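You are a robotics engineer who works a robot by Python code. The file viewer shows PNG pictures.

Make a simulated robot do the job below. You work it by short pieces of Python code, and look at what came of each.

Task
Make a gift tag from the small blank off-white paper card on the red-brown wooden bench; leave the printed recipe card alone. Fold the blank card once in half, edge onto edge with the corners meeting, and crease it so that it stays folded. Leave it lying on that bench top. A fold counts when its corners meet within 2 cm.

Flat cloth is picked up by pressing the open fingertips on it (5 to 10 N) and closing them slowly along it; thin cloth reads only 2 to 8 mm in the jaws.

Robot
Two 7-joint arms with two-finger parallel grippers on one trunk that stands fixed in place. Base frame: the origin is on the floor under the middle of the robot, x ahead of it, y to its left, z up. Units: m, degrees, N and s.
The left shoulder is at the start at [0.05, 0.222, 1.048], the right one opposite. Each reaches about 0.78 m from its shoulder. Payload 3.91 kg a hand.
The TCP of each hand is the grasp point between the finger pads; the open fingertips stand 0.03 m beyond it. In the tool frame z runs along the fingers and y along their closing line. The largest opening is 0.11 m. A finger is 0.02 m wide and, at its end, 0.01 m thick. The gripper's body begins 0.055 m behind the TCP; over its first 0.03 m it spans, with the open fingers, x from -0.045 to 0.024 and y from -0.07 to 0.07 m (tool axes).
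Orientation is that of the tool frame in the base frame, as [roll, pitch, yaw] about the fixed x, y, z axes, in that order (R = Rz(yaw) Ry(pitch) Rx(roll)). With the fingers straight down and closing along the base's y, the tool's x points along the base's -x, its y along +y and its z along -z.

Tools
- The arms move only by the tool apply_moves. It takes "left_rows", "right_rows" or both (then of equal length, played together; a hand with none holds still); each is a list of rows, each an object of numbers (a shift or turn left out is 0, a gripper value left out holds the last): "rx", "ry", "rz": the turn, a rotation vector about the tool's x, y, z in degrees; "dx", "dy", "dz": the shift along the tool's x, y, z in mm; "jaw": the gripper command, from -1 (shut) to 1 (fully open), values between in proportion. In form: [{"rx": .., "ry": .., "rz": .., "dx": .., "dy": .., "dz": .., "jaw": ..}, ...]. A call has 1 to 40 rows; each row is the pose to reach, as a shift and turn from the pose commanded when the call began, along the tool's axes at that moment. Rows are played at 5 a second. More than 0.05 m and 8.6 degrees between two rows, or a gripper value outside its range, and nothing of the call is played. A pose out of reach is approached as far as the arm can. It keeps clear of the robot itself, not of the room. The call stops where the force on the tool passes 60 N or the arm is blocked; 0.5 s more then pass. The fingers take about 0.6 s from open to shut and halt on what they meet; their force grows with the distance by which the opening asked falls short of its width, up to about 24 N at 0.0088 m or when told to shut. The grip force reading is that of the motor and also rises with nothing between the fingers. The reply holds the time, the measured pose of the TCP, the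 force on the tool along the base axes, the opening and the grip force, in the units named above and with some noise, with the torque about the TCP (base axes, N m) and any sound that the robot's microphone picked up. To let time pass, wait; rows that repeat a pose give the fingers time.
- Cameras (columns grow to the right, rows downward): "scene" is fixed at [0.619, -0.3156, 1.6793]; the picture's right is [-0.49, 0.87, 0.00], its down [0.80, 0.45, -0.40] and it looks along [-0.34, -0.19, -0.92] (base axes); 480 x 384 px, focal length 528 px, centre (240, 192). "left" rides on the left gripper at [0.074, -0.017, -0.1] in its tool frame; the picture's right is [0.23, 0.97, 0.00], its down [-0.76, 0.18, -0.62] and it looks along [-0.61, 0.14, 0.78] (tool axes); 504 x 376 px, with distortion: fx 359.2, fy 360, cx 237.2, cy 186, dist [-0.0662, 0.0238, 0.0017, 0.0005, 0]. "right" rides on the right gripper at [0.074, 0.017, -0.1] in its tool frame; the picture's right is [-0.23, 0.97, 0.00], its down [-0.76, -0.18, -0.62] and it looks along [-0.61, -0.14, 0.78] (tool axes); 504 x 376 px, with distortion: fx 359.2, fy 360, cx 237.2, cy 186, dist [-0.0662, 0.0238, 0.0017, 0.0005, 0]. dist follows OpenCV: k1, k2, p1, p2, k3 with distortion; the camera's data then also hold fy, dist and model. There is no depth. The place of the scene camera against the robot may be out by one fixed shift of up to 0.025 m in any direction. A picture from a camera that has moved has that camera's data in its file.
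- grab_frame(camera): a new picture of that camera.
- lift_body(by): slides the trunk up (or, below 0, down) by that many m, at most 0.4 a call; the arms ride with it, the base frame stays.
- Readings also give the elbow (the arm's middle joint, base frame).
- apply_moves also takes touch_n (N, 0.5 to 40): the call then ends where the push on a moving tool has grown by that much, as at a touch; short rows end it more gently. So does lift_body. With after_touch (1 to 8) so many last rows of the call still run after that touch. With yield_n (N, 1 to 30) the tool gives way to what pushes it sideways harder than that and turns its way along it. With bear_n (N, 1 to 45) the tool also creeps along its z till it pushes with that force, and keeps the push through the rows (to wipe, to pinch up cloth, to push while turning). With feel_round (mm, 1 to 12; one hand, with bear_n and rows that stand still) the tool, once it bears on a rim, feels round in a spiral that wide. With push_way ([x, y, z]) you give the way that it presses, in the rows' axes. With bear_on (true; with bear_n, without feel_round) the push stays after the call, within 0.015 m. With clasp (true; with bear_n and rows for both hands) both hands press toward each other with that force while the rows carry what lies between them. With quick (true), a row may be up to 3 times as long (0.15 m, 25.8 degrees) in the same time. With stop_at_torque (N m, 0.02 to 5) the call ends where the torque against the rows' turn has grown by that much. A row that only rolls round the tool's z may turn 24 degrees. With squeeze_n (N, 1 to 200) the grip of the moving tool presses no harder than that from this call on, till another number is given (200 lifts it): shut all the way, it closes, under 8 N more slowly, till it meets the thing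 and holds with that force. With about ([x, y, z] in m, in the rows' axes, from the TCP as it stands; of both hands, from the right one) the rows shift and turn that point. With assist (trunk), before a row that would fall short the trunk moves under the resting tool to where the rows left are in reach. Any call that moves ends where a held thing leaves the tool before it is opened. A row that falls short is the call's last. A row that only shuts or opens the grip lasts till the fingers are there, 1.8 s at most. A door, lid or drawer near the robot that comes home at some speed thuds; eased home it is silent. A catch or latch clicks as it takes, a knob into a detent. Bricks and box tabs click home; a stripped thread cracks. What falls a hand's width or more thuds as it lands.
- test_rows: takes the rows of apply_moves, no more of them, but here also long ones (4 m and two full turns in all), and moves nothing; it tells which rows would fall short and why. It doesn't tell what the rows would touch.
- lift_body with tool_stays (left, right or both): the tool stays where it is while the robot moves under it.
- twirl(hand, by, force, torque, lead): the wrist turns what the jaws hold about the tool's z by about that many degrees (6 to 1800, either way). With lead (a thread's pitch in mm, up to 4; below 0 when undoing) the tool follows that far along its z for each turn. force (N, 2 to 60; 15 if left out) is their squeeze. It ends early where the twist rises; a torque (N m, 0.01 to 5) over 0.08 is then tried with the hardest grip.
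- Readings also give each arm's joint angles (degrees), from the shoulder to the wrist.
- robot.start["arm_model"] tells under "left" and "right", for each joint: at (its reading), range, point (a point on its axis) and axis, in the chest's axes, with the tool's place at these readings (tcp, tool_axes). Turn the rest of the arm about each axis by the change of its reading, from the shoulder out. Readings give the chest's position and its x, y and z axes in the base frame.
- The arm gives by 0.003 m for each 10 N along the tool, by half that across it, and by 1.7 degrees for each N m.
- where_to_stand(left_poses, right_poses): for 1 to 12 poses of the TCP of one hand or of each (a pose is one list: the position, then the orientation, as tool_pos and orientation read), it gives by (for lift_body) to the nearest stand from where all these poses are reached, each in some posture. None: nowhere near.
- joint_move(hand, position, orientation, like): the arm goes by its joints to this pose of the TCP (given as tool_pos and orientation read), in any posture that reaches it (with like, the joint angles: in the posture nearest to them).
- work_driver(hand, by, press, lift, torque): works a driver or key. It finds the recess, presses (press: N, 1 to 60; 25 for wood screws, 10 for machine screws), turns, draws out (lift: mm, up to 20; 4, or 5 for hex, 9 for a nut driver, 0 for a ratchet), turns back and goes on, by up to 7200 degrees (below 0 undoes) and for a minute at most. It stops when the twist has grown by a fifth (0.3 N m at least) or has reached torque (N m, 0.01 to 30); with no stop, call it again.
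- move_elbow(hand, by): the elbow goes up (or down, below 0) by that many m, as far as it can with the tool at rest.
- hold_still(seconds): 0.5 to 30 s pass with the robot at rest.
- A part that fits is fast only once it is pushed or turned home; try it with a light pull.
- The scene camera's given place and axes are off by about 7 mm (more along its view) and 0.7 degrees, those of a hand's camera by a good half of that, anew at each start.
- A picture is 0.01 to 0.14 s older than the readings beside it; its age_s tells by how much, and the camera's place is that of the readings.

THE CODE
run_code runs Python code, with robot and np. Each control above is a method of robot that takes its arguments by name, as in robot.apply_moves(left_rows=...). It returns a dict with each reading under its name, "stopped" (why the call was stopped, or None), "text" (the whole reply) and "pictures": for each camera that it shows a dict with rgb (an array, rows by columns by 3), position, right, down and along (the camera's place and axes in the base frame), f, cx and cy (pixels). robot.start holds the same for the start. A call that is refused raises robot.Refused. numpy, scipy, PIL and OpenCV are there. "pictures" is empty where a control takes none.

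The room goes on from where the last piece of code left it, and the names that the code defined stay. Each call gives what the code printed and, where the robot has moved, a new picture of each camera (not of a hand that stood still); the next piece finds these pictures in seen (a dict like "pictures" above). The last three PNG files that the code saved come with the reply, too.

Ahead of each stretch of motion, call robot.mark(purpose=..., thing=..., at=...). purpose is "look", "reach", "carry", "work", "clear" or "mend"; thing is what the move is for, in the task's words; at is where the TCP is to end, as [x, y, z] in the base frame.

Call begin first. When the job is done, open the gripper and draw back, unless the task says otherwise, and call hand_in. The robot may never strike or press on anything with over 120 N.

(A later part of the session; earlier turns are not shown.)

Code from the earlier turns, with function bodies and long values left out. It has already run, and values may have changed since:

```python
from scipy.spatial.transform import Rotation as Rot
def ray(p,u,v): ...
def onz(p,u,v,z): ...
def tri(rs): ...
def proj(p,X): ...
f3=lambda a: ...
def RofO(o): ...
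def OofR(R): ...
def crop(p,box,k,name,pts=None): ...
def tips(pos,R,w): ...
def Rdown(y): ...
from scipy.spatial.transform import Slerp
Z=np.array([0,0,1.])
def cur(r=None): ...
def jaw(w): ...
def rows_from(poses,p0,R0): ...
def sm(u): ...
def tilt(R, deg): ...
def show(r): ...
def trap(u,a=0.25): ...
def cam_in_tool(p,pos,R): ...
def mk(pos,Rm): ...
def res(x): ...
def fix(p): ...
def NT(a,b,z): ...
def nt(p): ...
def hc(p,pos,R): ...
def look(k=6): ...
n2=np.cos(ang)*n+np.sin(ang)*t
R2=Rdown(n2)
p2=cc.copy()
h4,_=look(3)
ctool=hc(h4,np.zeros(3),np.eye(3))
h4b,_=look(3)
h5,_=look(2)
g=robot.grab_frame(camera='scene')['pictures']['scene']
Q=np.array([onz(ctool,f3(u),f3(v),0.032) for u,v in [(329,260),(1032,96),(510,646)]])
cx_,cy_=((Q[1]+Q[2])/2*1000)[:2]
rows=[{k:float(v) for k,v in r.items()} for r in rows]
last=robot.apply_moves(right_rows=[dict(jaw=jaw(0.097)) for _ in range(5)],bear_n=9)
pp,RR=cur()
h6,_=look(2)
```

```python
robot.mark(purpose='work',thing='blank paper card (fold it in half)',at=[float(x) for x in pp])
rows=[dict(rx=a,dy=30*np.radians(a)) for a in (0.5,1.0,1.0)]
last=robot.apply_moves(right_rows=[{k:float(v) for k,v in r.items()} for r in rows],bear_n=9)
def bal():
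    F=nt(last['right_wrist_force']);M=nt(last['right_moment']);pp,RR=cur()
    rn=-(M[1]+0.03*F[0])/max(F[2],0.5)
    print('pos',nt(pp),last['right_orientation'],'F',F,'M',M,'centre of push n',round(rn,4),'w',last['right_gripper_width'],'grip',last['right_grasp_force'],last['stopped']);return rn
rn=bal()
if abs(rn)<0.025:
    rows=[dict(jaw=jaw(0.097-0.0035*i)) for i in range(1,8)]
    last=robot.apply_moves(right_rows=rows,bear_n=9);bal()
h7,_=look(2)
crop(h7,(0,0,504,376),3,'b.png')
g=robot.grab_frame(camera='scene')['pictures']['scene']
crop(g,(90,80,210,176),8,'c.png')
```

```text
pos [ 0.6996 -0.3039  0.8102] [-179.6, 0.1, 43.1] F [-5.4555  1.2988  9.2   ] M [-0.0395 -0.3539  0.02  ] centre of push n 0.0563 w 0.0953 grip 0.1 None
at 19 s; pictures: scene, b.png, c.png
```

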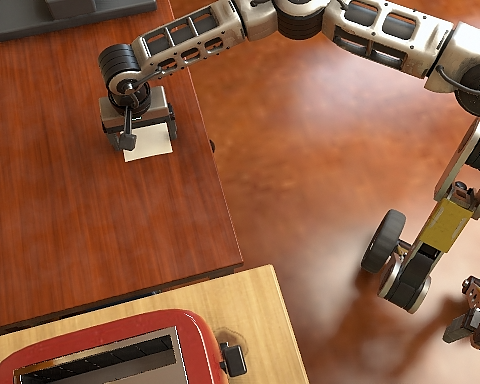

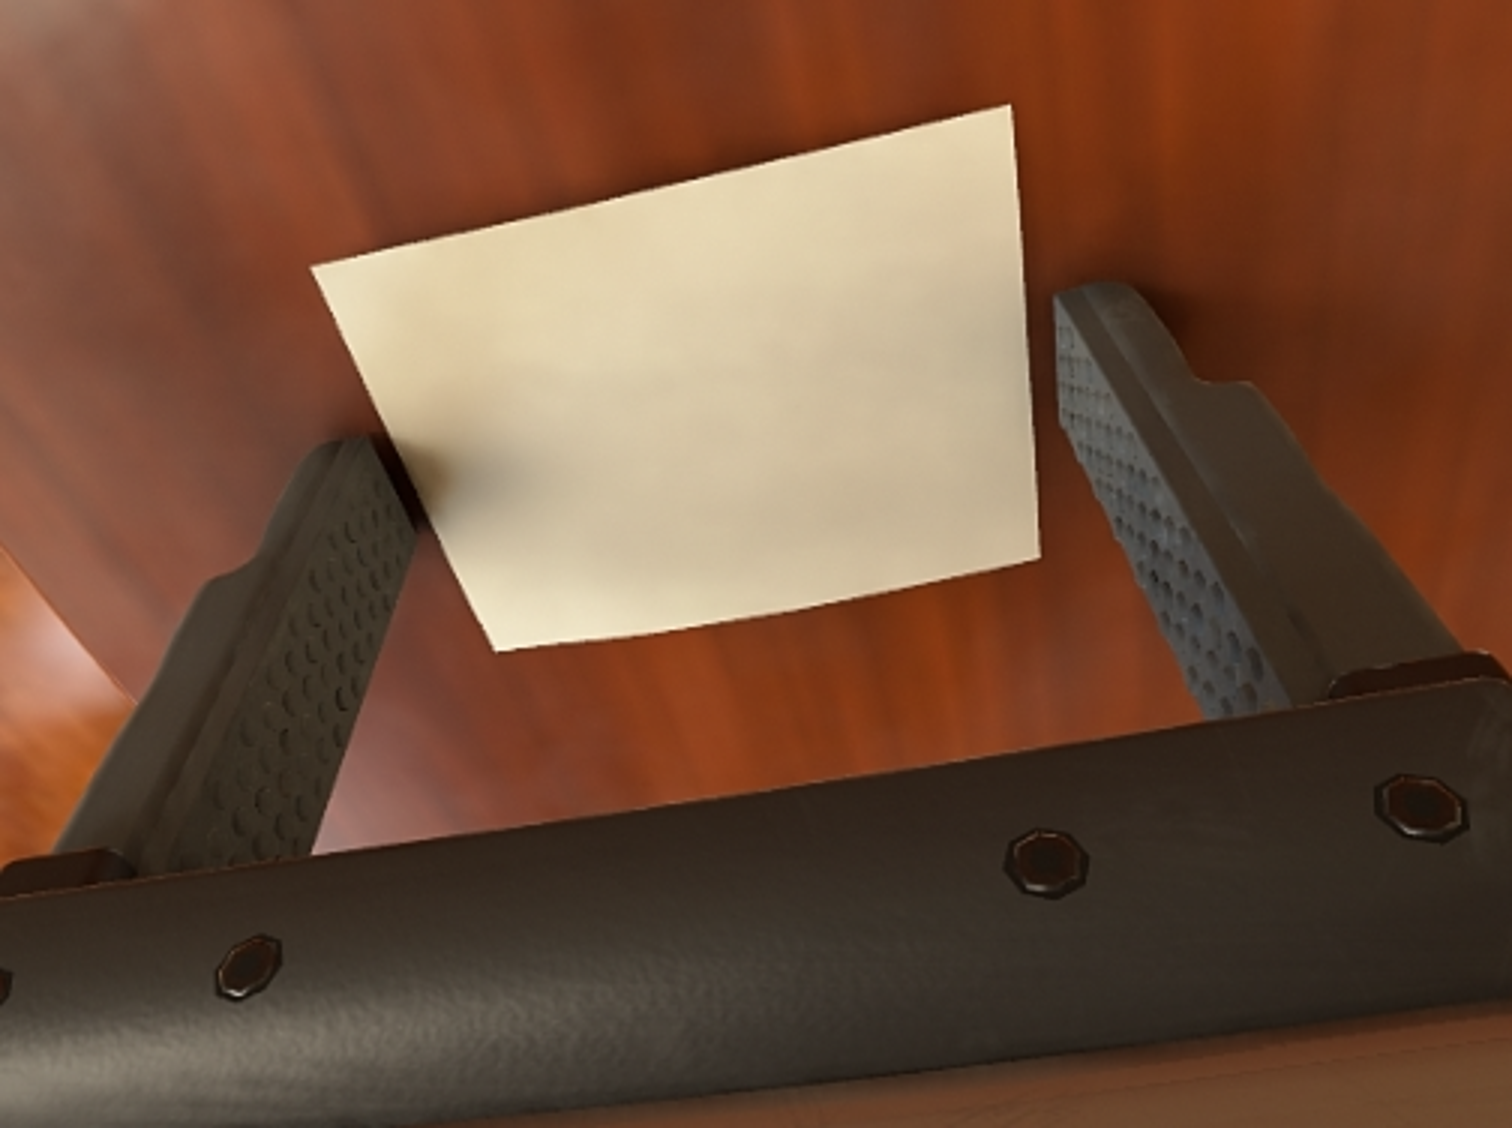

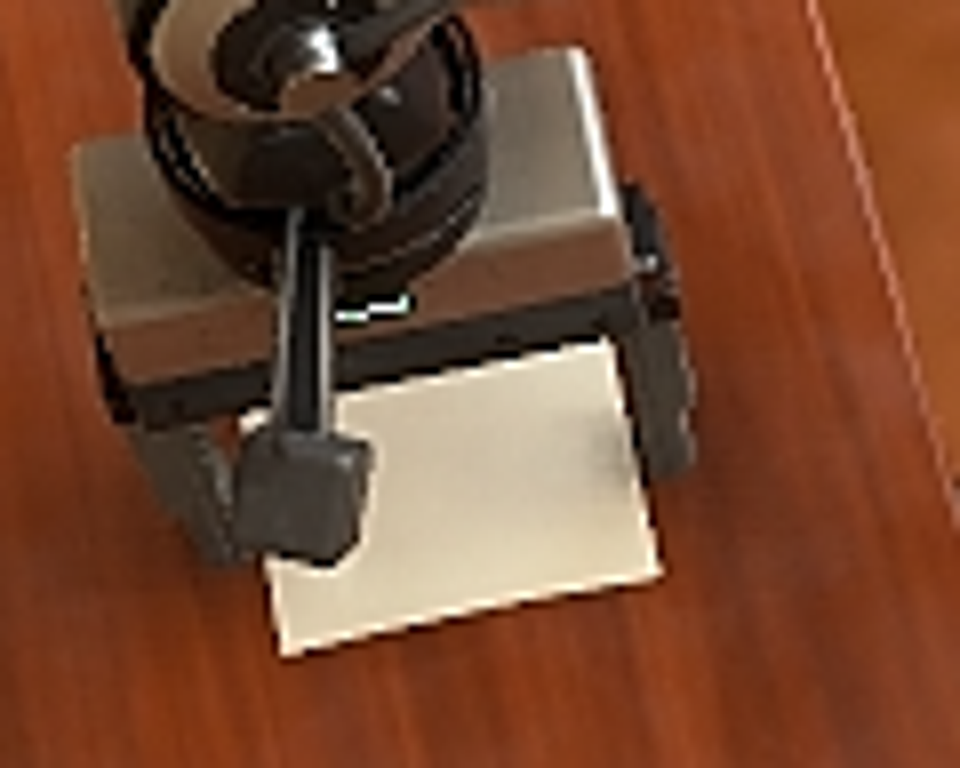

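```python
rows=[dict(rx=-0.6,dy=-0.5,jaw=jaw(0.097))]*2+[dict(rx=-0.6,dy=-0.5,jaw=jaw(0.097-0.0035*i)) for i in range(1,8)]
last=robot.apply_moves(right_rows=rows,bear_n=8);bal()
h7,_=look(2)
crop(h7,(0,0,504,376),3,'b.png')
g=robot.grab_frame(camera='scene')['pictures']['scene']
crop(g,(90,80,210,176),8,'c.png')
```

```text
pos [ 0.7008 -0.3056  0.8103] [-180.0, -0.1, 43.2] F [1.4797 0.6485 8.    ] M [-0.0864  0.1831 -0.01  ] centre of push n -0.0284 w 0.073 grip 0.8 None
at 22 s; pictures: scene, right, b.png, c.png
```

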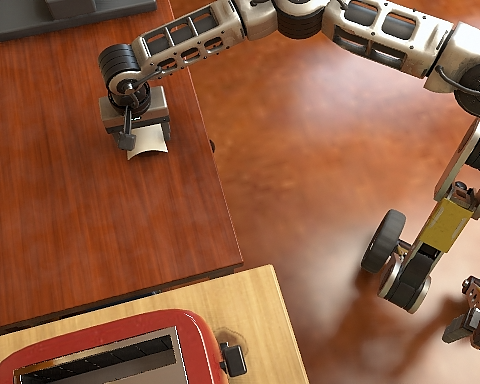

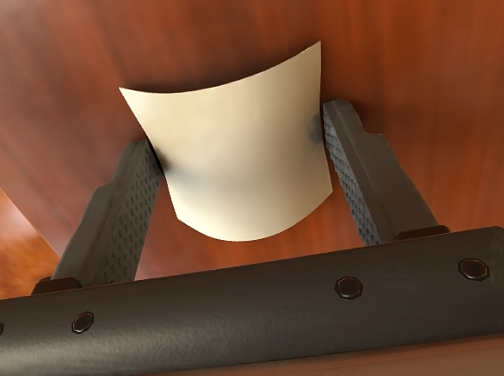

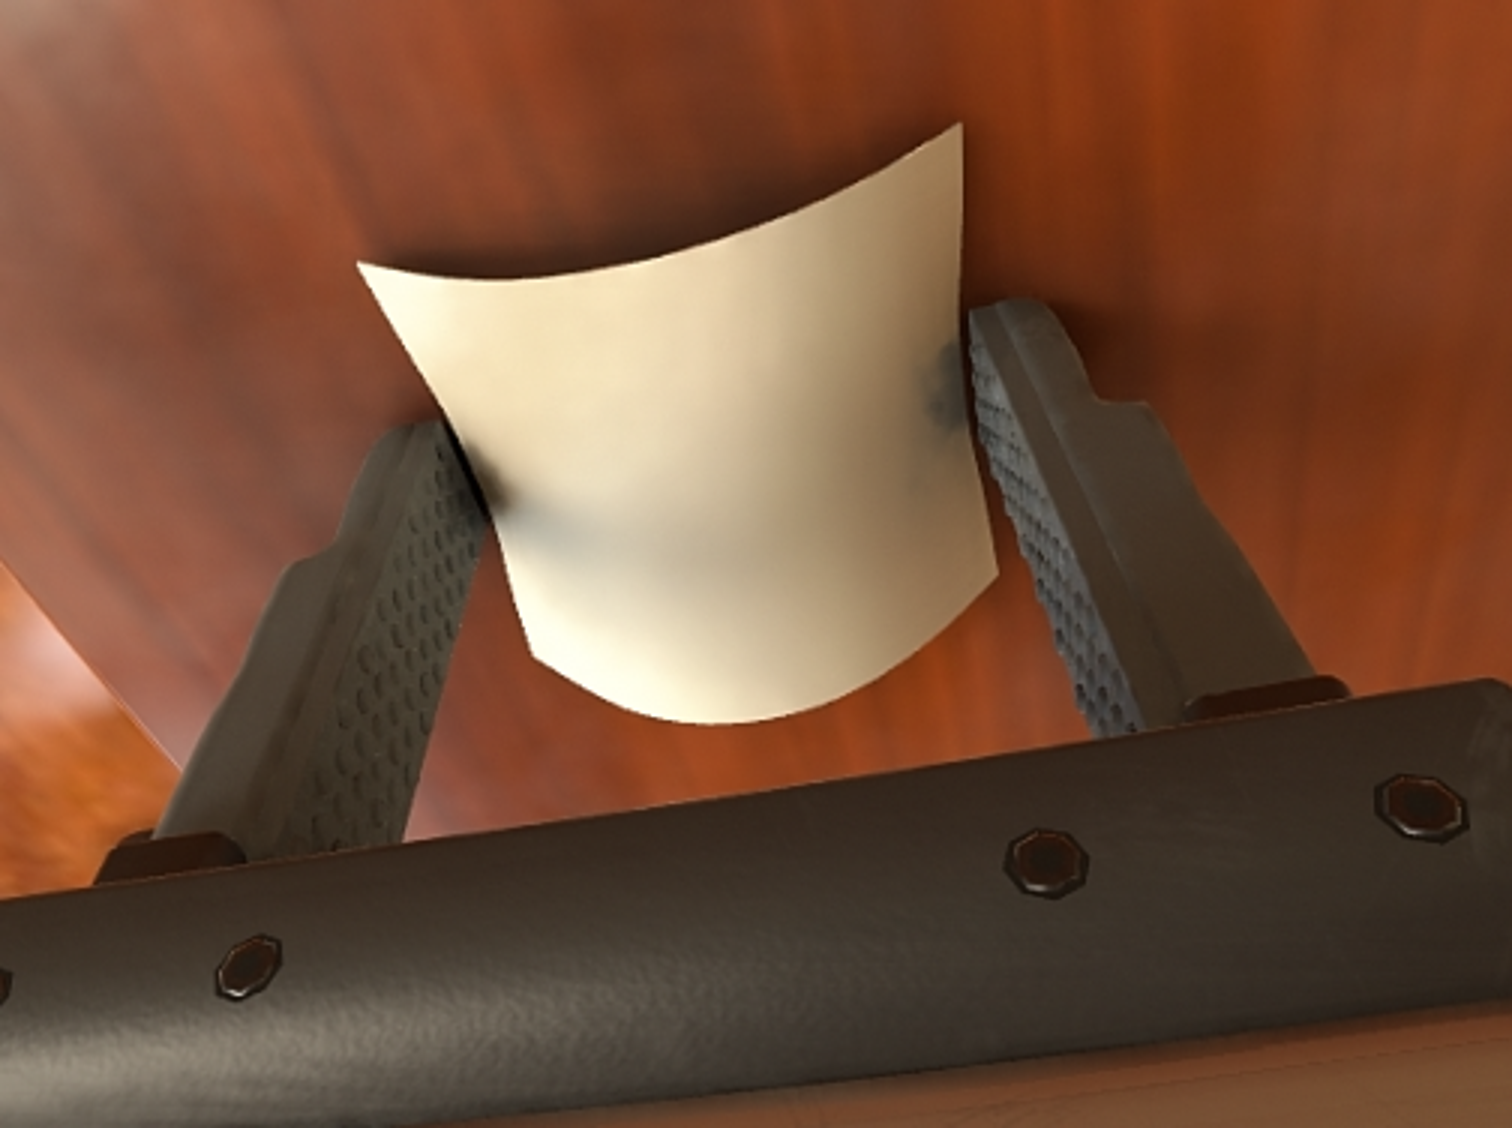

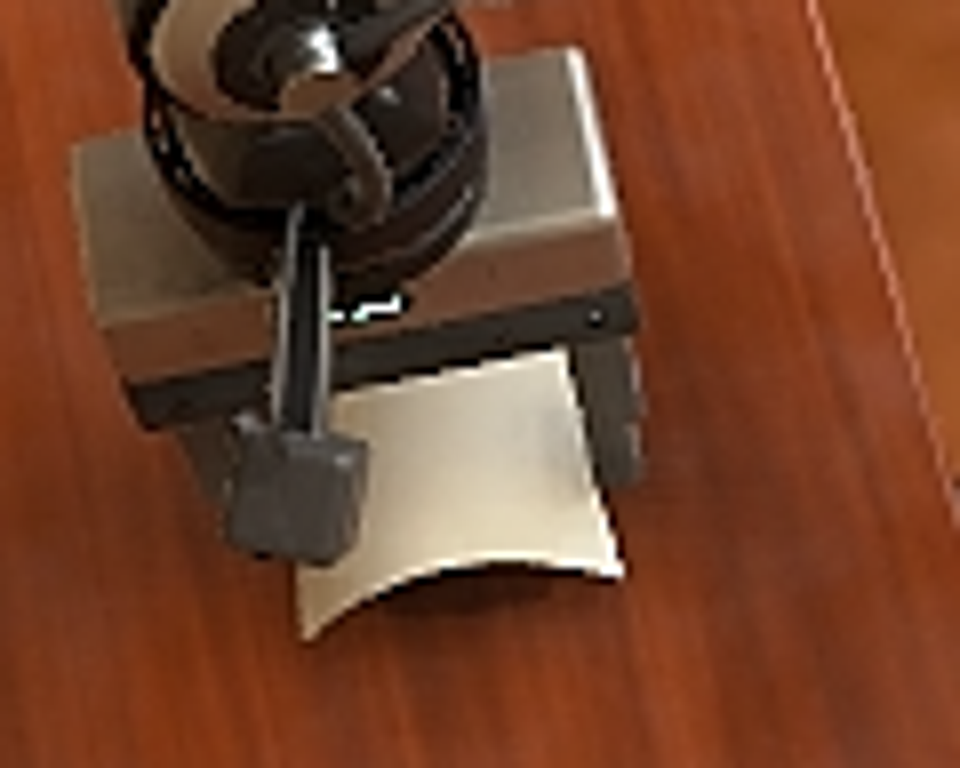

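```python
ws=np.linspace(0.0725,0.024,13)[1:]
rows=[dict(rx=0.08,jaw=jaw(w)) for w in ws]
last=robot.apply_moves(right_rows=rows,bear_n=6);bal()
def pics():
    h,_=look(2)
    crop(h,(0,0,504,376),3,'b.png')
    g=robot.grab_frame(camera='scene')['pictures']['scene']
    crop(g,(90,80,210,176),8,'c.png');return h,g
h8,g8=pics()
```

```text
pos [ 0.7005 -0.3058  0.8103] [-179.8, 0.1, 43.3] F [0.5645 0.1461 7.1   ] M [ 0.0438 -0.1694  0.02  ] centre of push n 0.0215 w 0.0243 grip 1.7 None
at 26 s; pictures: scene, right, b.png, c.png
```

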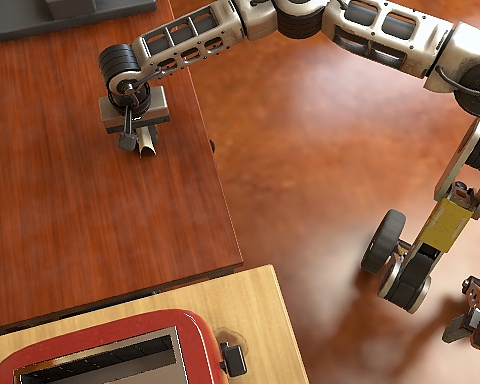

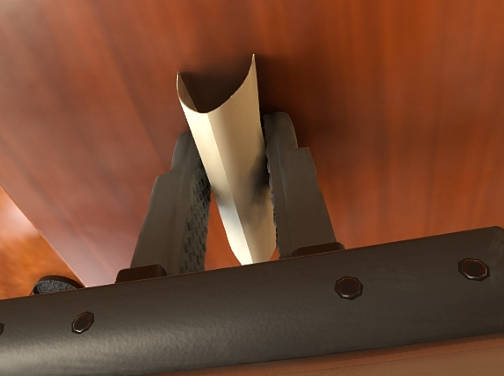

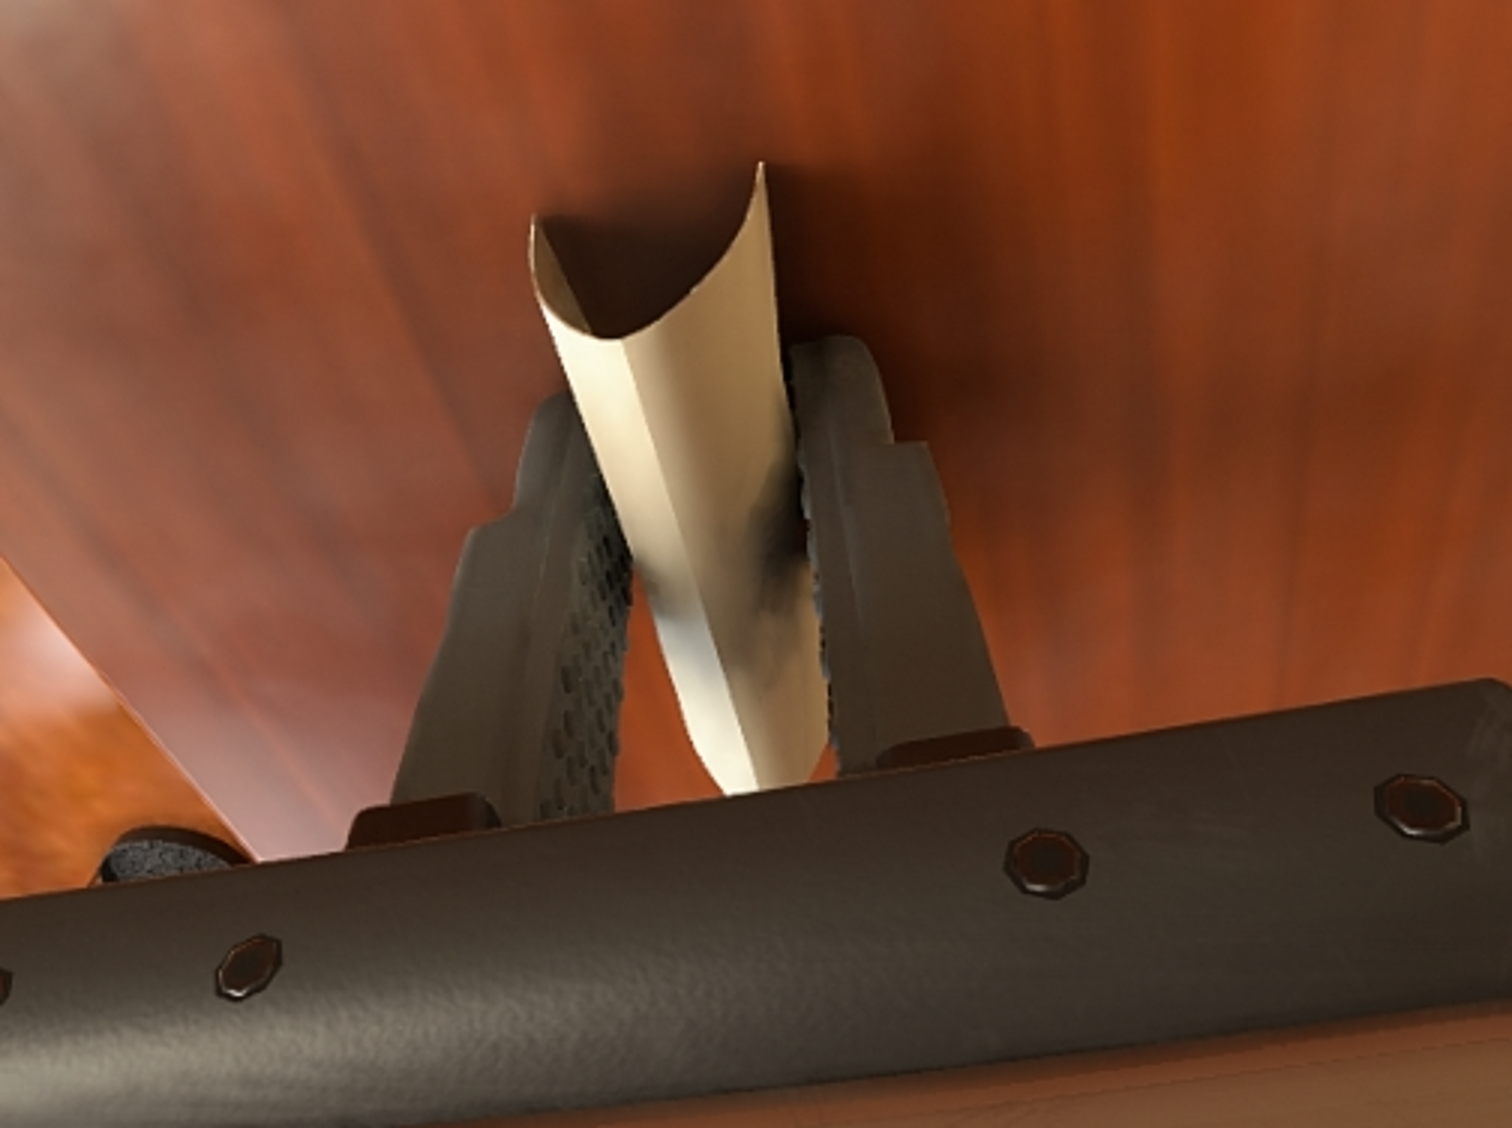

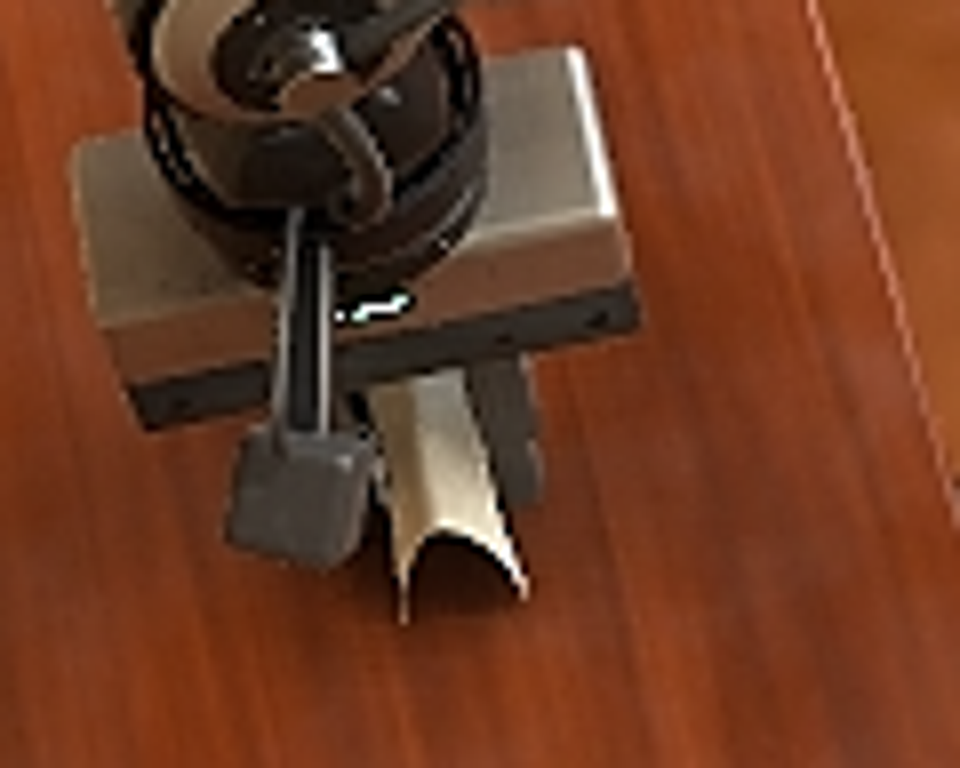

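```python
robot.mark(purpose='work',thing='blank paper card (pinch the crease)',at=[float(x) for x in cur()[0]])
rows=[dict(jaw=jaw(w)) for w in (0.020,0.016,0.012,0.008,0.004,0,0,0,0)]
last=robot.apply_moves(right_rows=rows,bear_n=3);bal()
print(last['text'].split('chest axes')[-1])
h9,g9=pics()
```

```text
pos [ 0.6975 -0.3046  0.8098] [-179.4, 0.2, 43.3] F [ 0.7117 -0.5599  2.5   ] M [ 0.0285 -0.0281 -0.03  ] centre of push n 0.0027 w 0.0023 grip 24.6 None
: [[1.0, 0.0, 0.0001], [0.0, 1.0, -0.0003], [-0.0001, 0.0003, 1.0]]
at 29 s; pictures: scene, right, b.png, c.png
```

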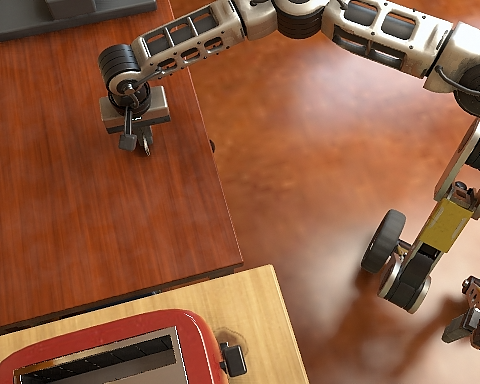

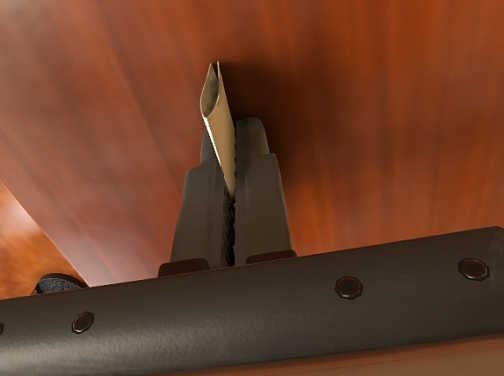

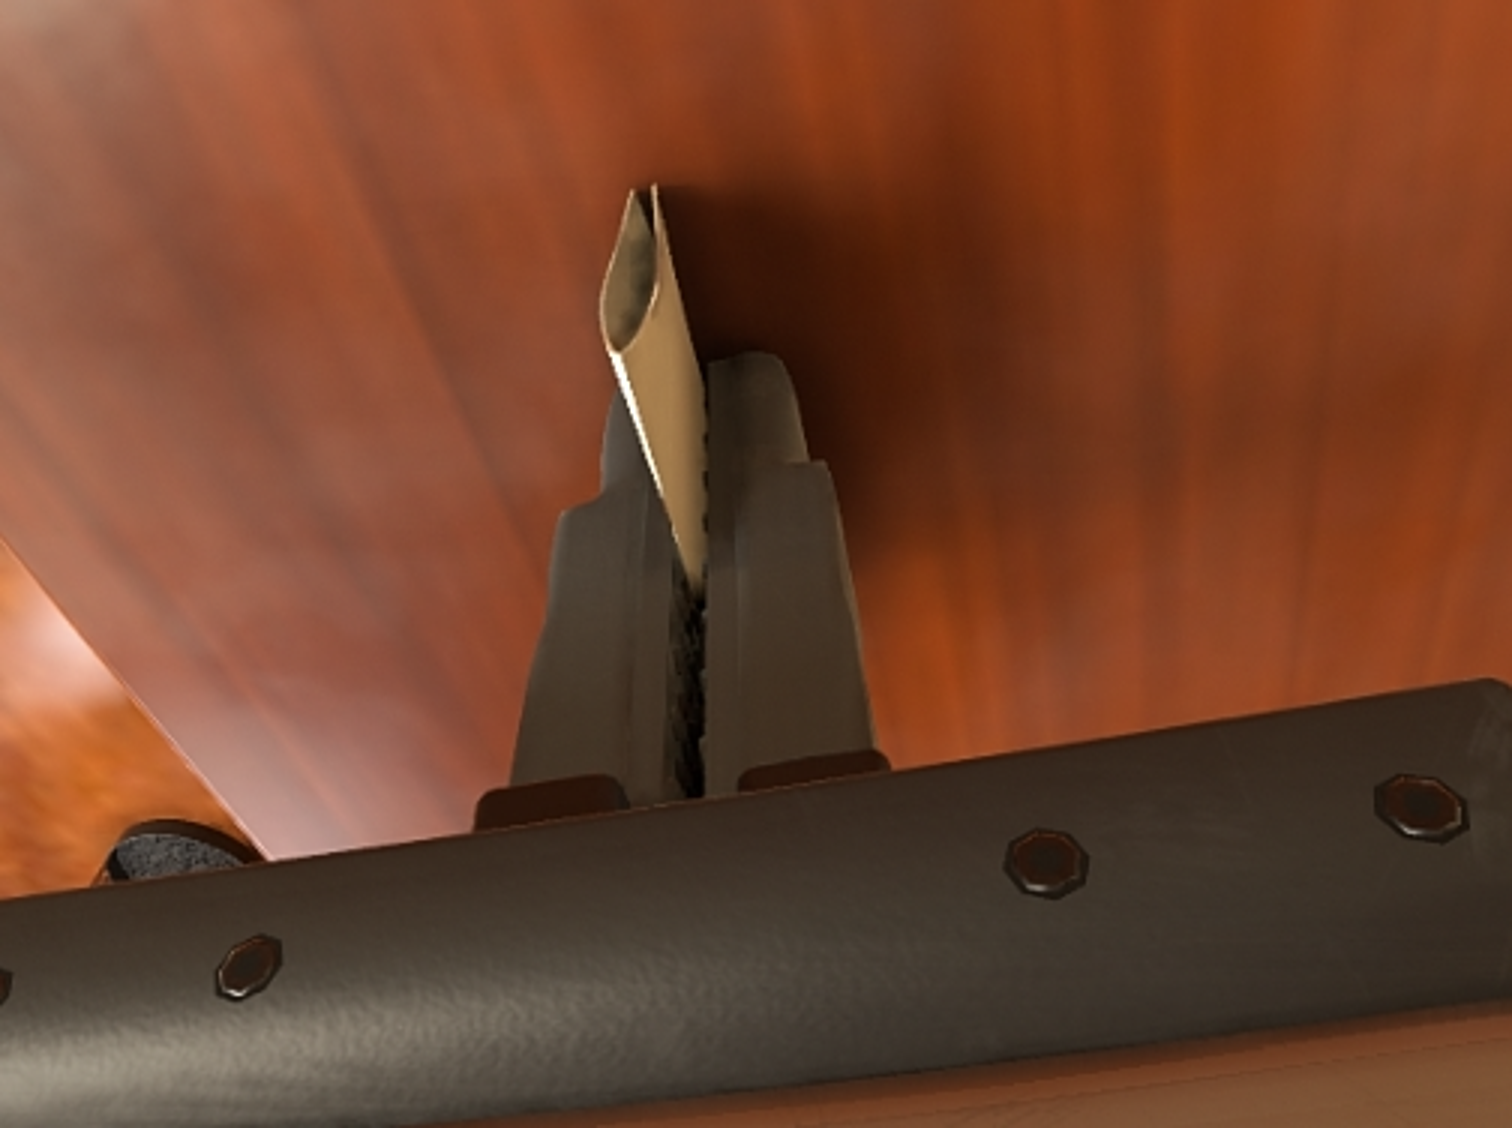

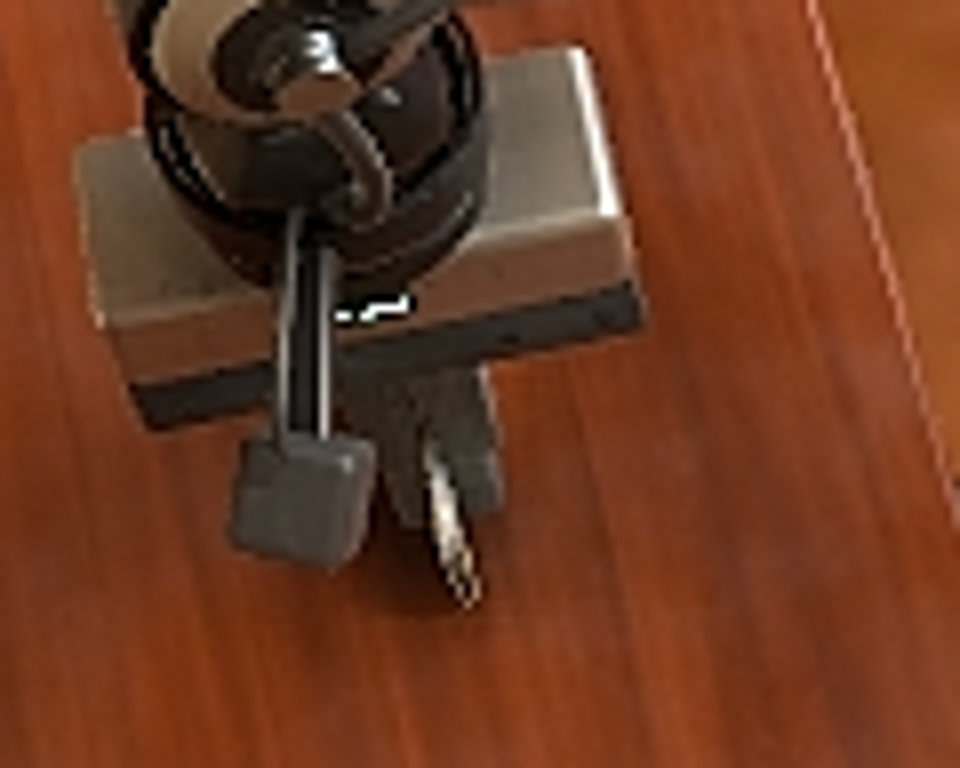

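```python
ZB=0.7798
st,Rst=cur(); st=st-Z*0.0007
t2=np.cross(Z,n2)
tip0=st+Rst@np.array([0,0,0.03])
tip1=tip0+n2*0.015; tip1[2]=ZB+0.0075
R3=tilt(R2,30)
sl=Slerp([0,1],Rot.from_matrix([Rst,R3]))
poses=[];N=9
for i in range(1,N+1):
    u=sm(i/N);Ri=sl(u).as_matrix()
    tp=tip0+(tip1-tip0)*u+Z*0.004*np.sin(np.pi*i/N)**0.5*(i<N)
    poses.append((tp-Ri@np.array([0,0,0.03]),Ri,0))
for w in (0.008,0.016,0.026,0.038,0.05):
    poses.append((tip1+R3@np.array([0,(w-0.0023)/2,-0.03]),R3,w))
rows=rows_from(poses,st,Rst)
tr=robot.test_rows(right_rows=rows)['text'];print(tr)
if 'every row' in tr:
    robot.mark(purpose='carry',thing='folded card (lay it flat on the bench)',at=[float(x) for x in poses[-1][0]])
    last=robot.apply_moves(right_rows=rows);bal()
    print(last['text'].split('chest axes')[-1])
    pc,Rc=poses[-1][:2];print(nt(pc),OofR(Rc))
    h10,g10=pics()
```

```text
every row is in reach
pos [ 0.7184 -0.3055  0.8219] [150.5, -0.2, 43.3] F [-0.0701 -0.0713  0.3   ] M [ 0.0281  0.0285 -0.05  ] centre of push n -0.0528 w 0.0497 grip 0.4 None
: [[1.0, 0.0, 0.0001], [0.0, 1.0, -0.0001], [-0.0001, 0.0001, 1.0]]
[ 0.7179 -0.3052  0.8252] [150.       0.      43.3845]
at 33 s; pictures: scene, right, b.png, c.png
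```

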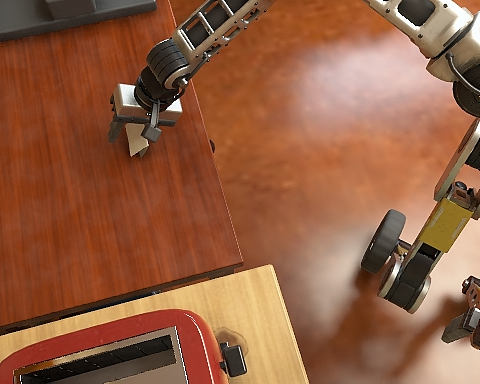

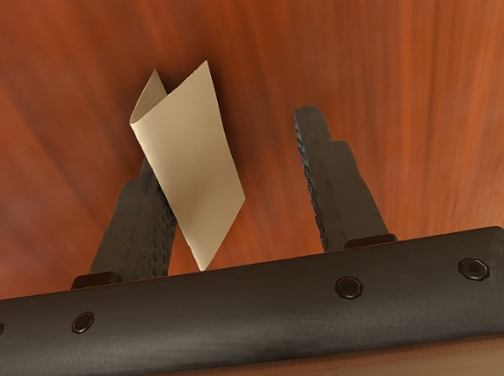

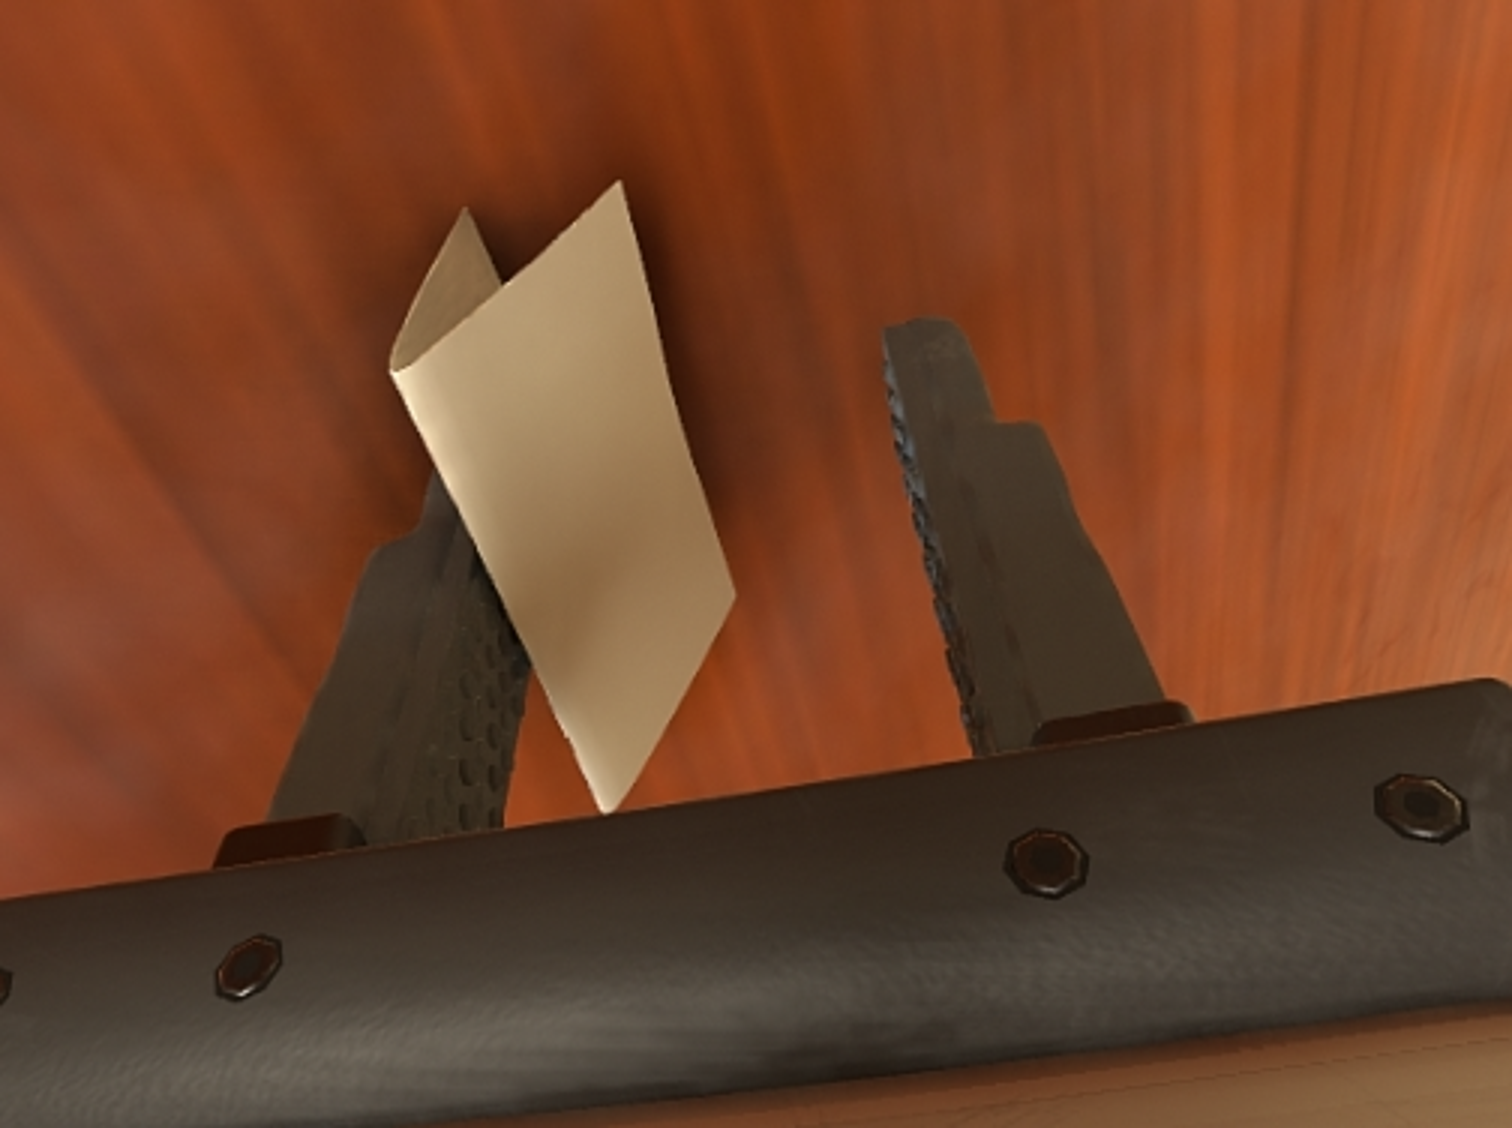

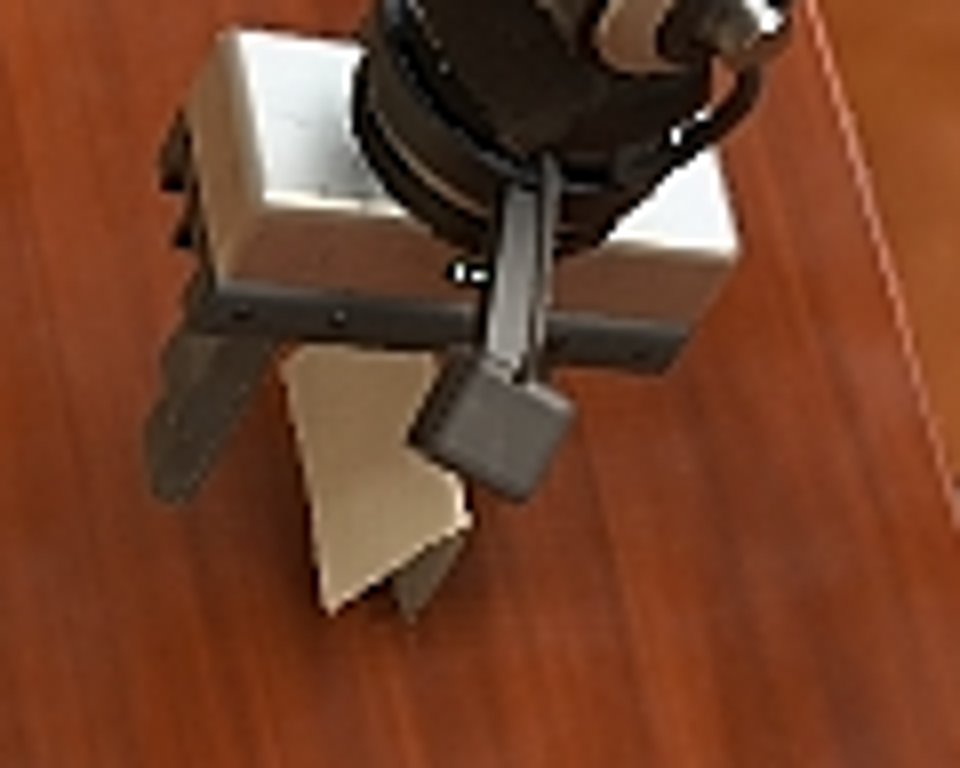

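```python
st,Rst=cur()
nf0=st+Rst@np.array([0,-0.025,0.03]);print(nt(nf0))
nf1=nf0-n2*0.052; nf1[2]=ZB+0.008
R4=tilt(R2,12);sl=Slerp([0,1],Rot.from_matrix([Rst,R4]))
poses=[];N=11
for i in range(1,N+1):
    u=sm(i/N);Ri=sl(sm(i/N*1.3)).as_matrix();w=0.05+0.003*min(i,9)
    q=nf0+(nf1-nf0)*u;q[2]=nf0[2]+(nf1[2]-nf0[2])*min(1,i/4)
    poses.append((q-Ri@np.array([0,-w/2,0.03]),Ri,w))
rows=rows_from(poses,st,Rst)
tr=robot.test_rows(right_rows=rows)['text'];print(tr)
if 'every row' in tr:
    robot.mark(purpose='carry',thing='folded card (lay it flat on the bench)',at=[float(x) for x in poses[-1][0]])
    last=robot.apply_moves(right_rows=rows);bal()
    print(last['text'].split('chest axes')[-1])
    pc,Rc=poses[-1][:2];print(nt(pc),OofR(Rc))
    h11,g11=pics()
```

```text
[ 0.7114 -0.3053  0.7835]
every row is in reach
pos [ 0.6925 -0.304   0.8288] [167.6, 0.1, 43.5] F [-0.499   0.4909  0.2   ] M [ 0.0143 -0.014  -0.01  ] centre of push n 0.058 w 0.0766 grip 0.0 None
: [[1.0, 0.0, 0.0], [0.0, 1.0, 0.0001], [0.0, -0.0001, 1.0]]
[ 0.6908 -0.3048  0.8251] [168.       0.      43.3845]
at 35 s; pictures: scene, right, b.png, c.png
```

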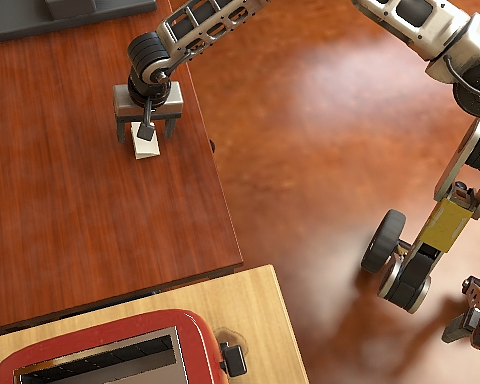

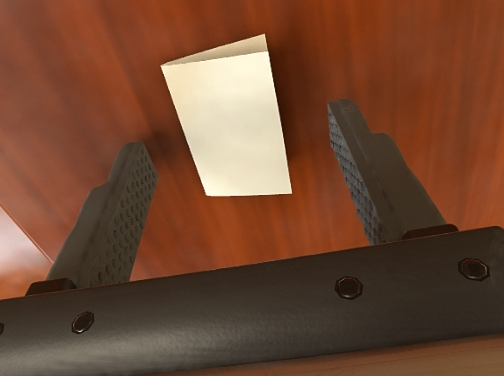

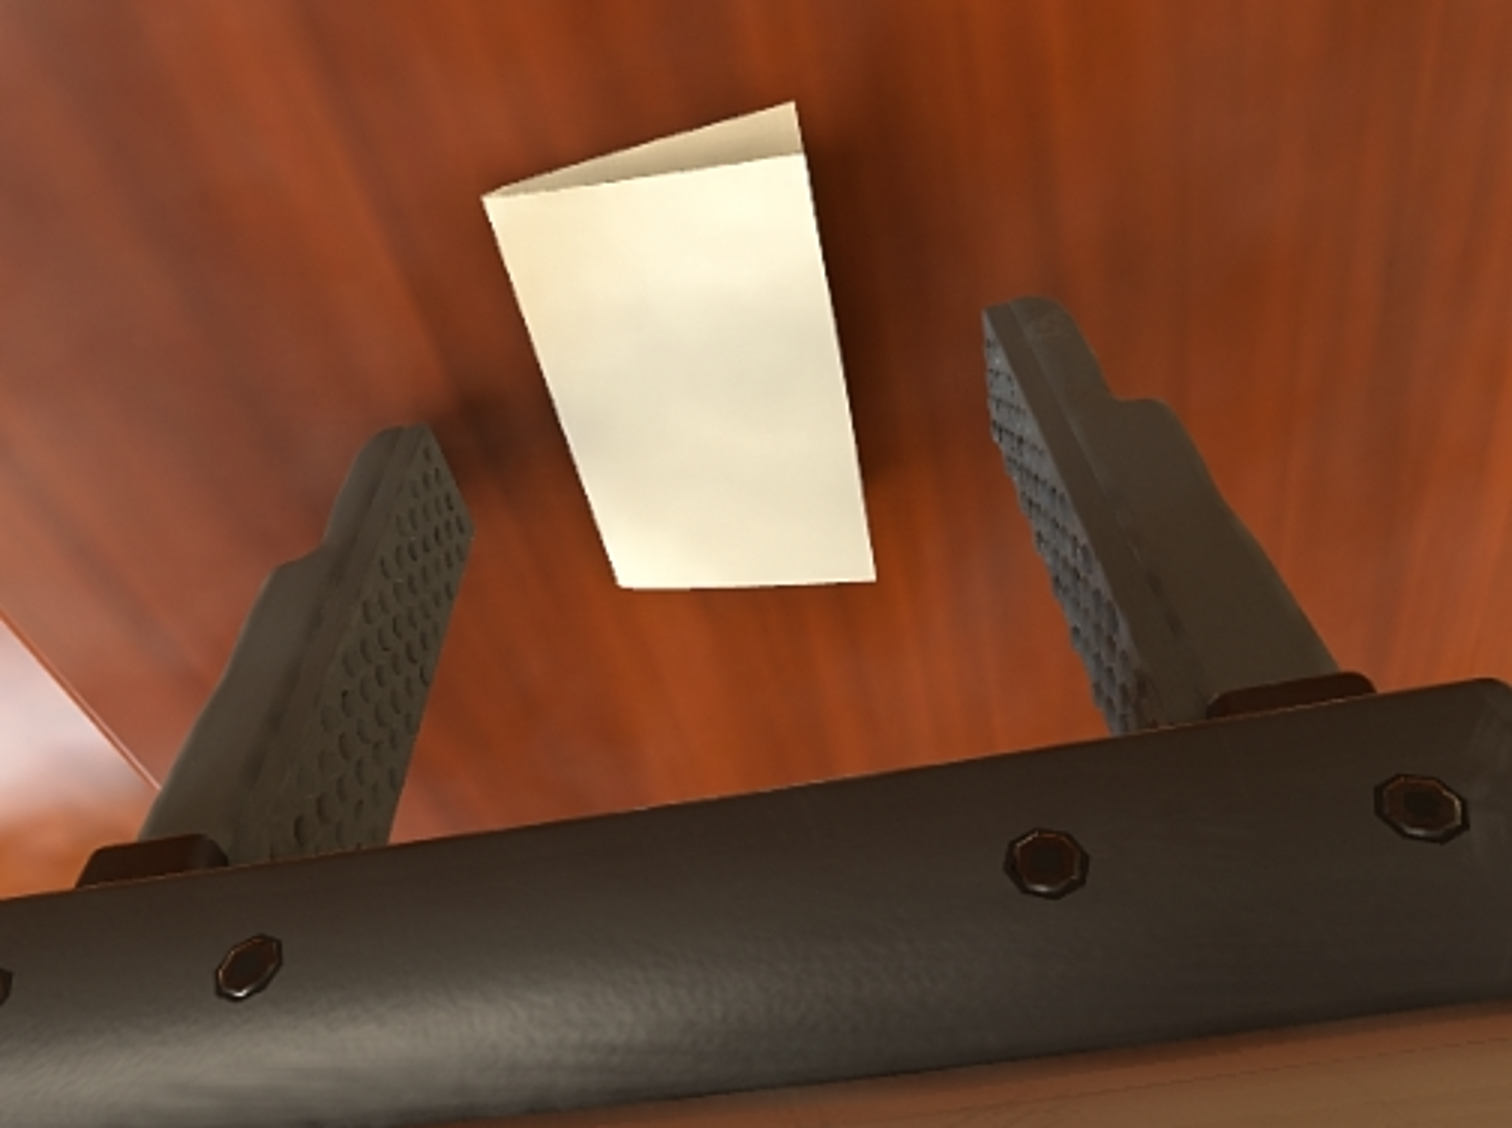

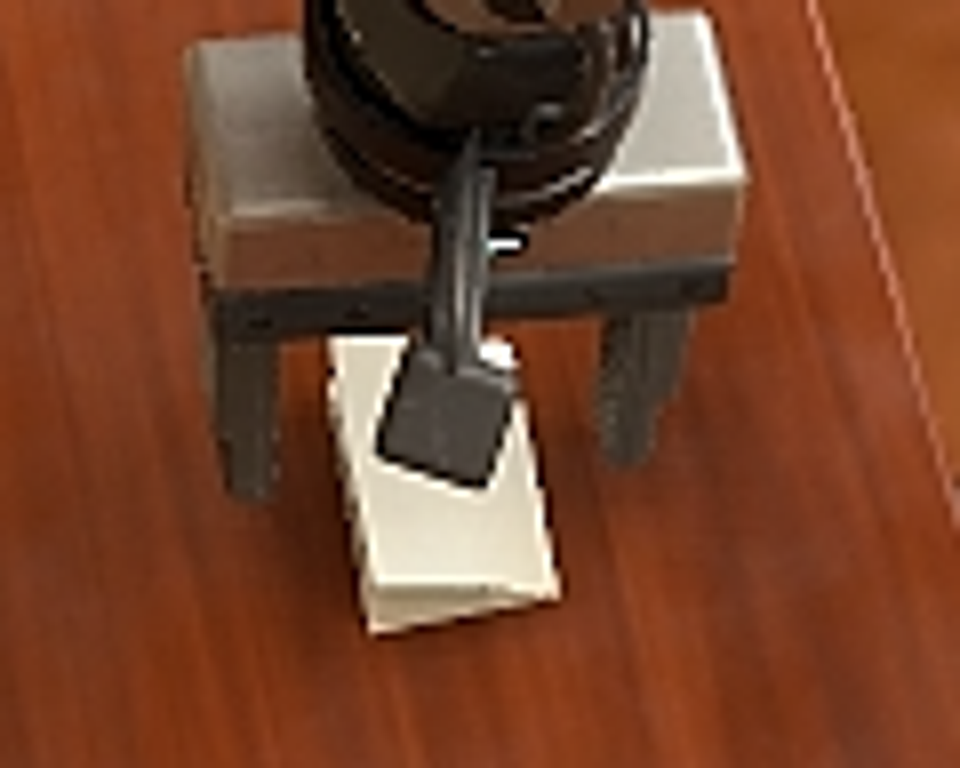

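```python
pp,RR=cur();cam=hc(h11,pp,RR)
def measure(cam,F1,F2,L1,U1,U2,k=f3):
    A=onz(cam,k(F1[0]),k(F1[1]),ZB+0.002);B=onz(cam,k(F2[0]),k(F2[1]),ZB+0.002);L=onz(cam,k(L1[0]),k(L1[1]),ZB+0.0008)
    e=(A-B)/np.linalg.norm(A-B)
    out=[]
    for U,ref in((U1,L),(U2,L+B-A)):
        o,d=ray(cam,k(U[0]),k(U[1]));x=o+d*((ref-o)@e)/(d@e);out.append(x);print('upper',nt(x),'gap',np.linalg.norm(x-ref))
    print('fold',nt(A),nt(B),np.linalg.norm(A-B),'lower',nt(L),np.linalg.norm(L-A),np.linalg.norm(out[0]-A),np.linalg.norm(out[1]-B))
    return A,B
FA,FB=measure(cam,(482,197),(619,585),(794,101),(804,153),(876,580))
measure(fix(h11),(482,197),(619,585),(794,101),(804,153),(876,580))
```

```text
upper [ 0.7187 -0.2705  0.8022] gap 0.02211772269416181
upper [ 0.7174 -0.3394  0.8007] gap 0.020526364432115536
fold [ 0.6794 -0.2697  0.7818] [ 0.6776 -0.3386  0.7818] 0.06888339524946334 lower [ 0.7235 -0.2706  0.7806] 0.04414947826270138 0.0443173696084002 0.04407161357523858
upper [ 0.7186 -0.27    0.8023] gap 0.022217994044891984
upper [ 0.7171 -0.3391  0.8008] gap 0.020640854827860548
fold [ 0.6791 -0.2691  0.7818] [ 0.6772 -0.3382  0.7818] 0.06907791354269258 lower [ 0.7234 -0.2702  0.7806] 0.0443006663924426 0.044445140644484016 0.04419622624585697
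at 35 s; pictures: none, as the robot has not moved
```

```python
e=(FA-FB)/np.linalg.norm(FA-FB); n3=np.cross(e,Z); R5=Rdown(n3)@Rot.from_rotvec([0.5,0,0],degrees=True).as_matrix(); FM=(FA+FB)/2
def spot(a,h,inn=0.004): 
    q=FM+e*a+n3*inn; q[2]=ZB+0.03+h; return q
st,Rst=cur(); sl=Slerp([0,1],Rot.from_matrix([Rst,R5]))
tg=spot(0.0255,0.007)
poses=[]
for u,z,w in [(0.03,0.834,0.077),(0.15,0.842,0.065),(0.38,0.846,0.04),(0.65,0.846,0.015),(0.88,0.842,0),(1,0.834,0),(1,0.824,0),(1,tg[2],0)]:
    q=st+(tg-st)*u;q[2]=z;poses.append((q,sl(u).as_matrix(),w))
robot.mark(purpose='reach',thing='fold of the card',at=[float(x) for x in spot(0.0255,0.002)])
last=robot.apply_moves(right_rows=rows_from(poses,st,Rst));bal();print(nt(tg))
st,Rst=cur();d=tg-st;d[2]=0
def press(F=28,k=7,d=np.zeros(3)):
    global last
    st,Rst=cur()
    last=robot.apply_moves(right_rows=rows_from([(st+d,Rst,None)]*k,st,Rst),bear_n=F);bal()
robot.mark(purpose='work',thing='fold of the card (press the crease)',at=[float(x) for x in spot(0.0255,0.002)])
press(d=d)
print(last['text'].split('chest axes')[-1])
h12,g12=pics()
```

```text
pos [ 0.6811 -0.2795  0.816 ] [-179.6, 0.1, 42.9] F [0.6265 1.2073 0.8   ] M [-0.0139 -0.0284 -0.01  ] centre of push n 0.012 w 0.0 grip 18.5 None
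[ 0.6831 -0.2788  0.8168]
pos [ 0.6838 -0.2801  0.8119] [179.9, 0.2, 42.8] F [-6.2362  1.646  28.9   ] M [-0.0427  0.0279  0.02  ] centre of push n 0.0055 w 0.0 grip 19.0 None
: [[1.0, 0.0, 0.0016], [0.0, 1.0, -0.0037], [-0.0016, 0.0037, 1.0]]
at 39 s; pictures: scene, right, b.png, c.png
```

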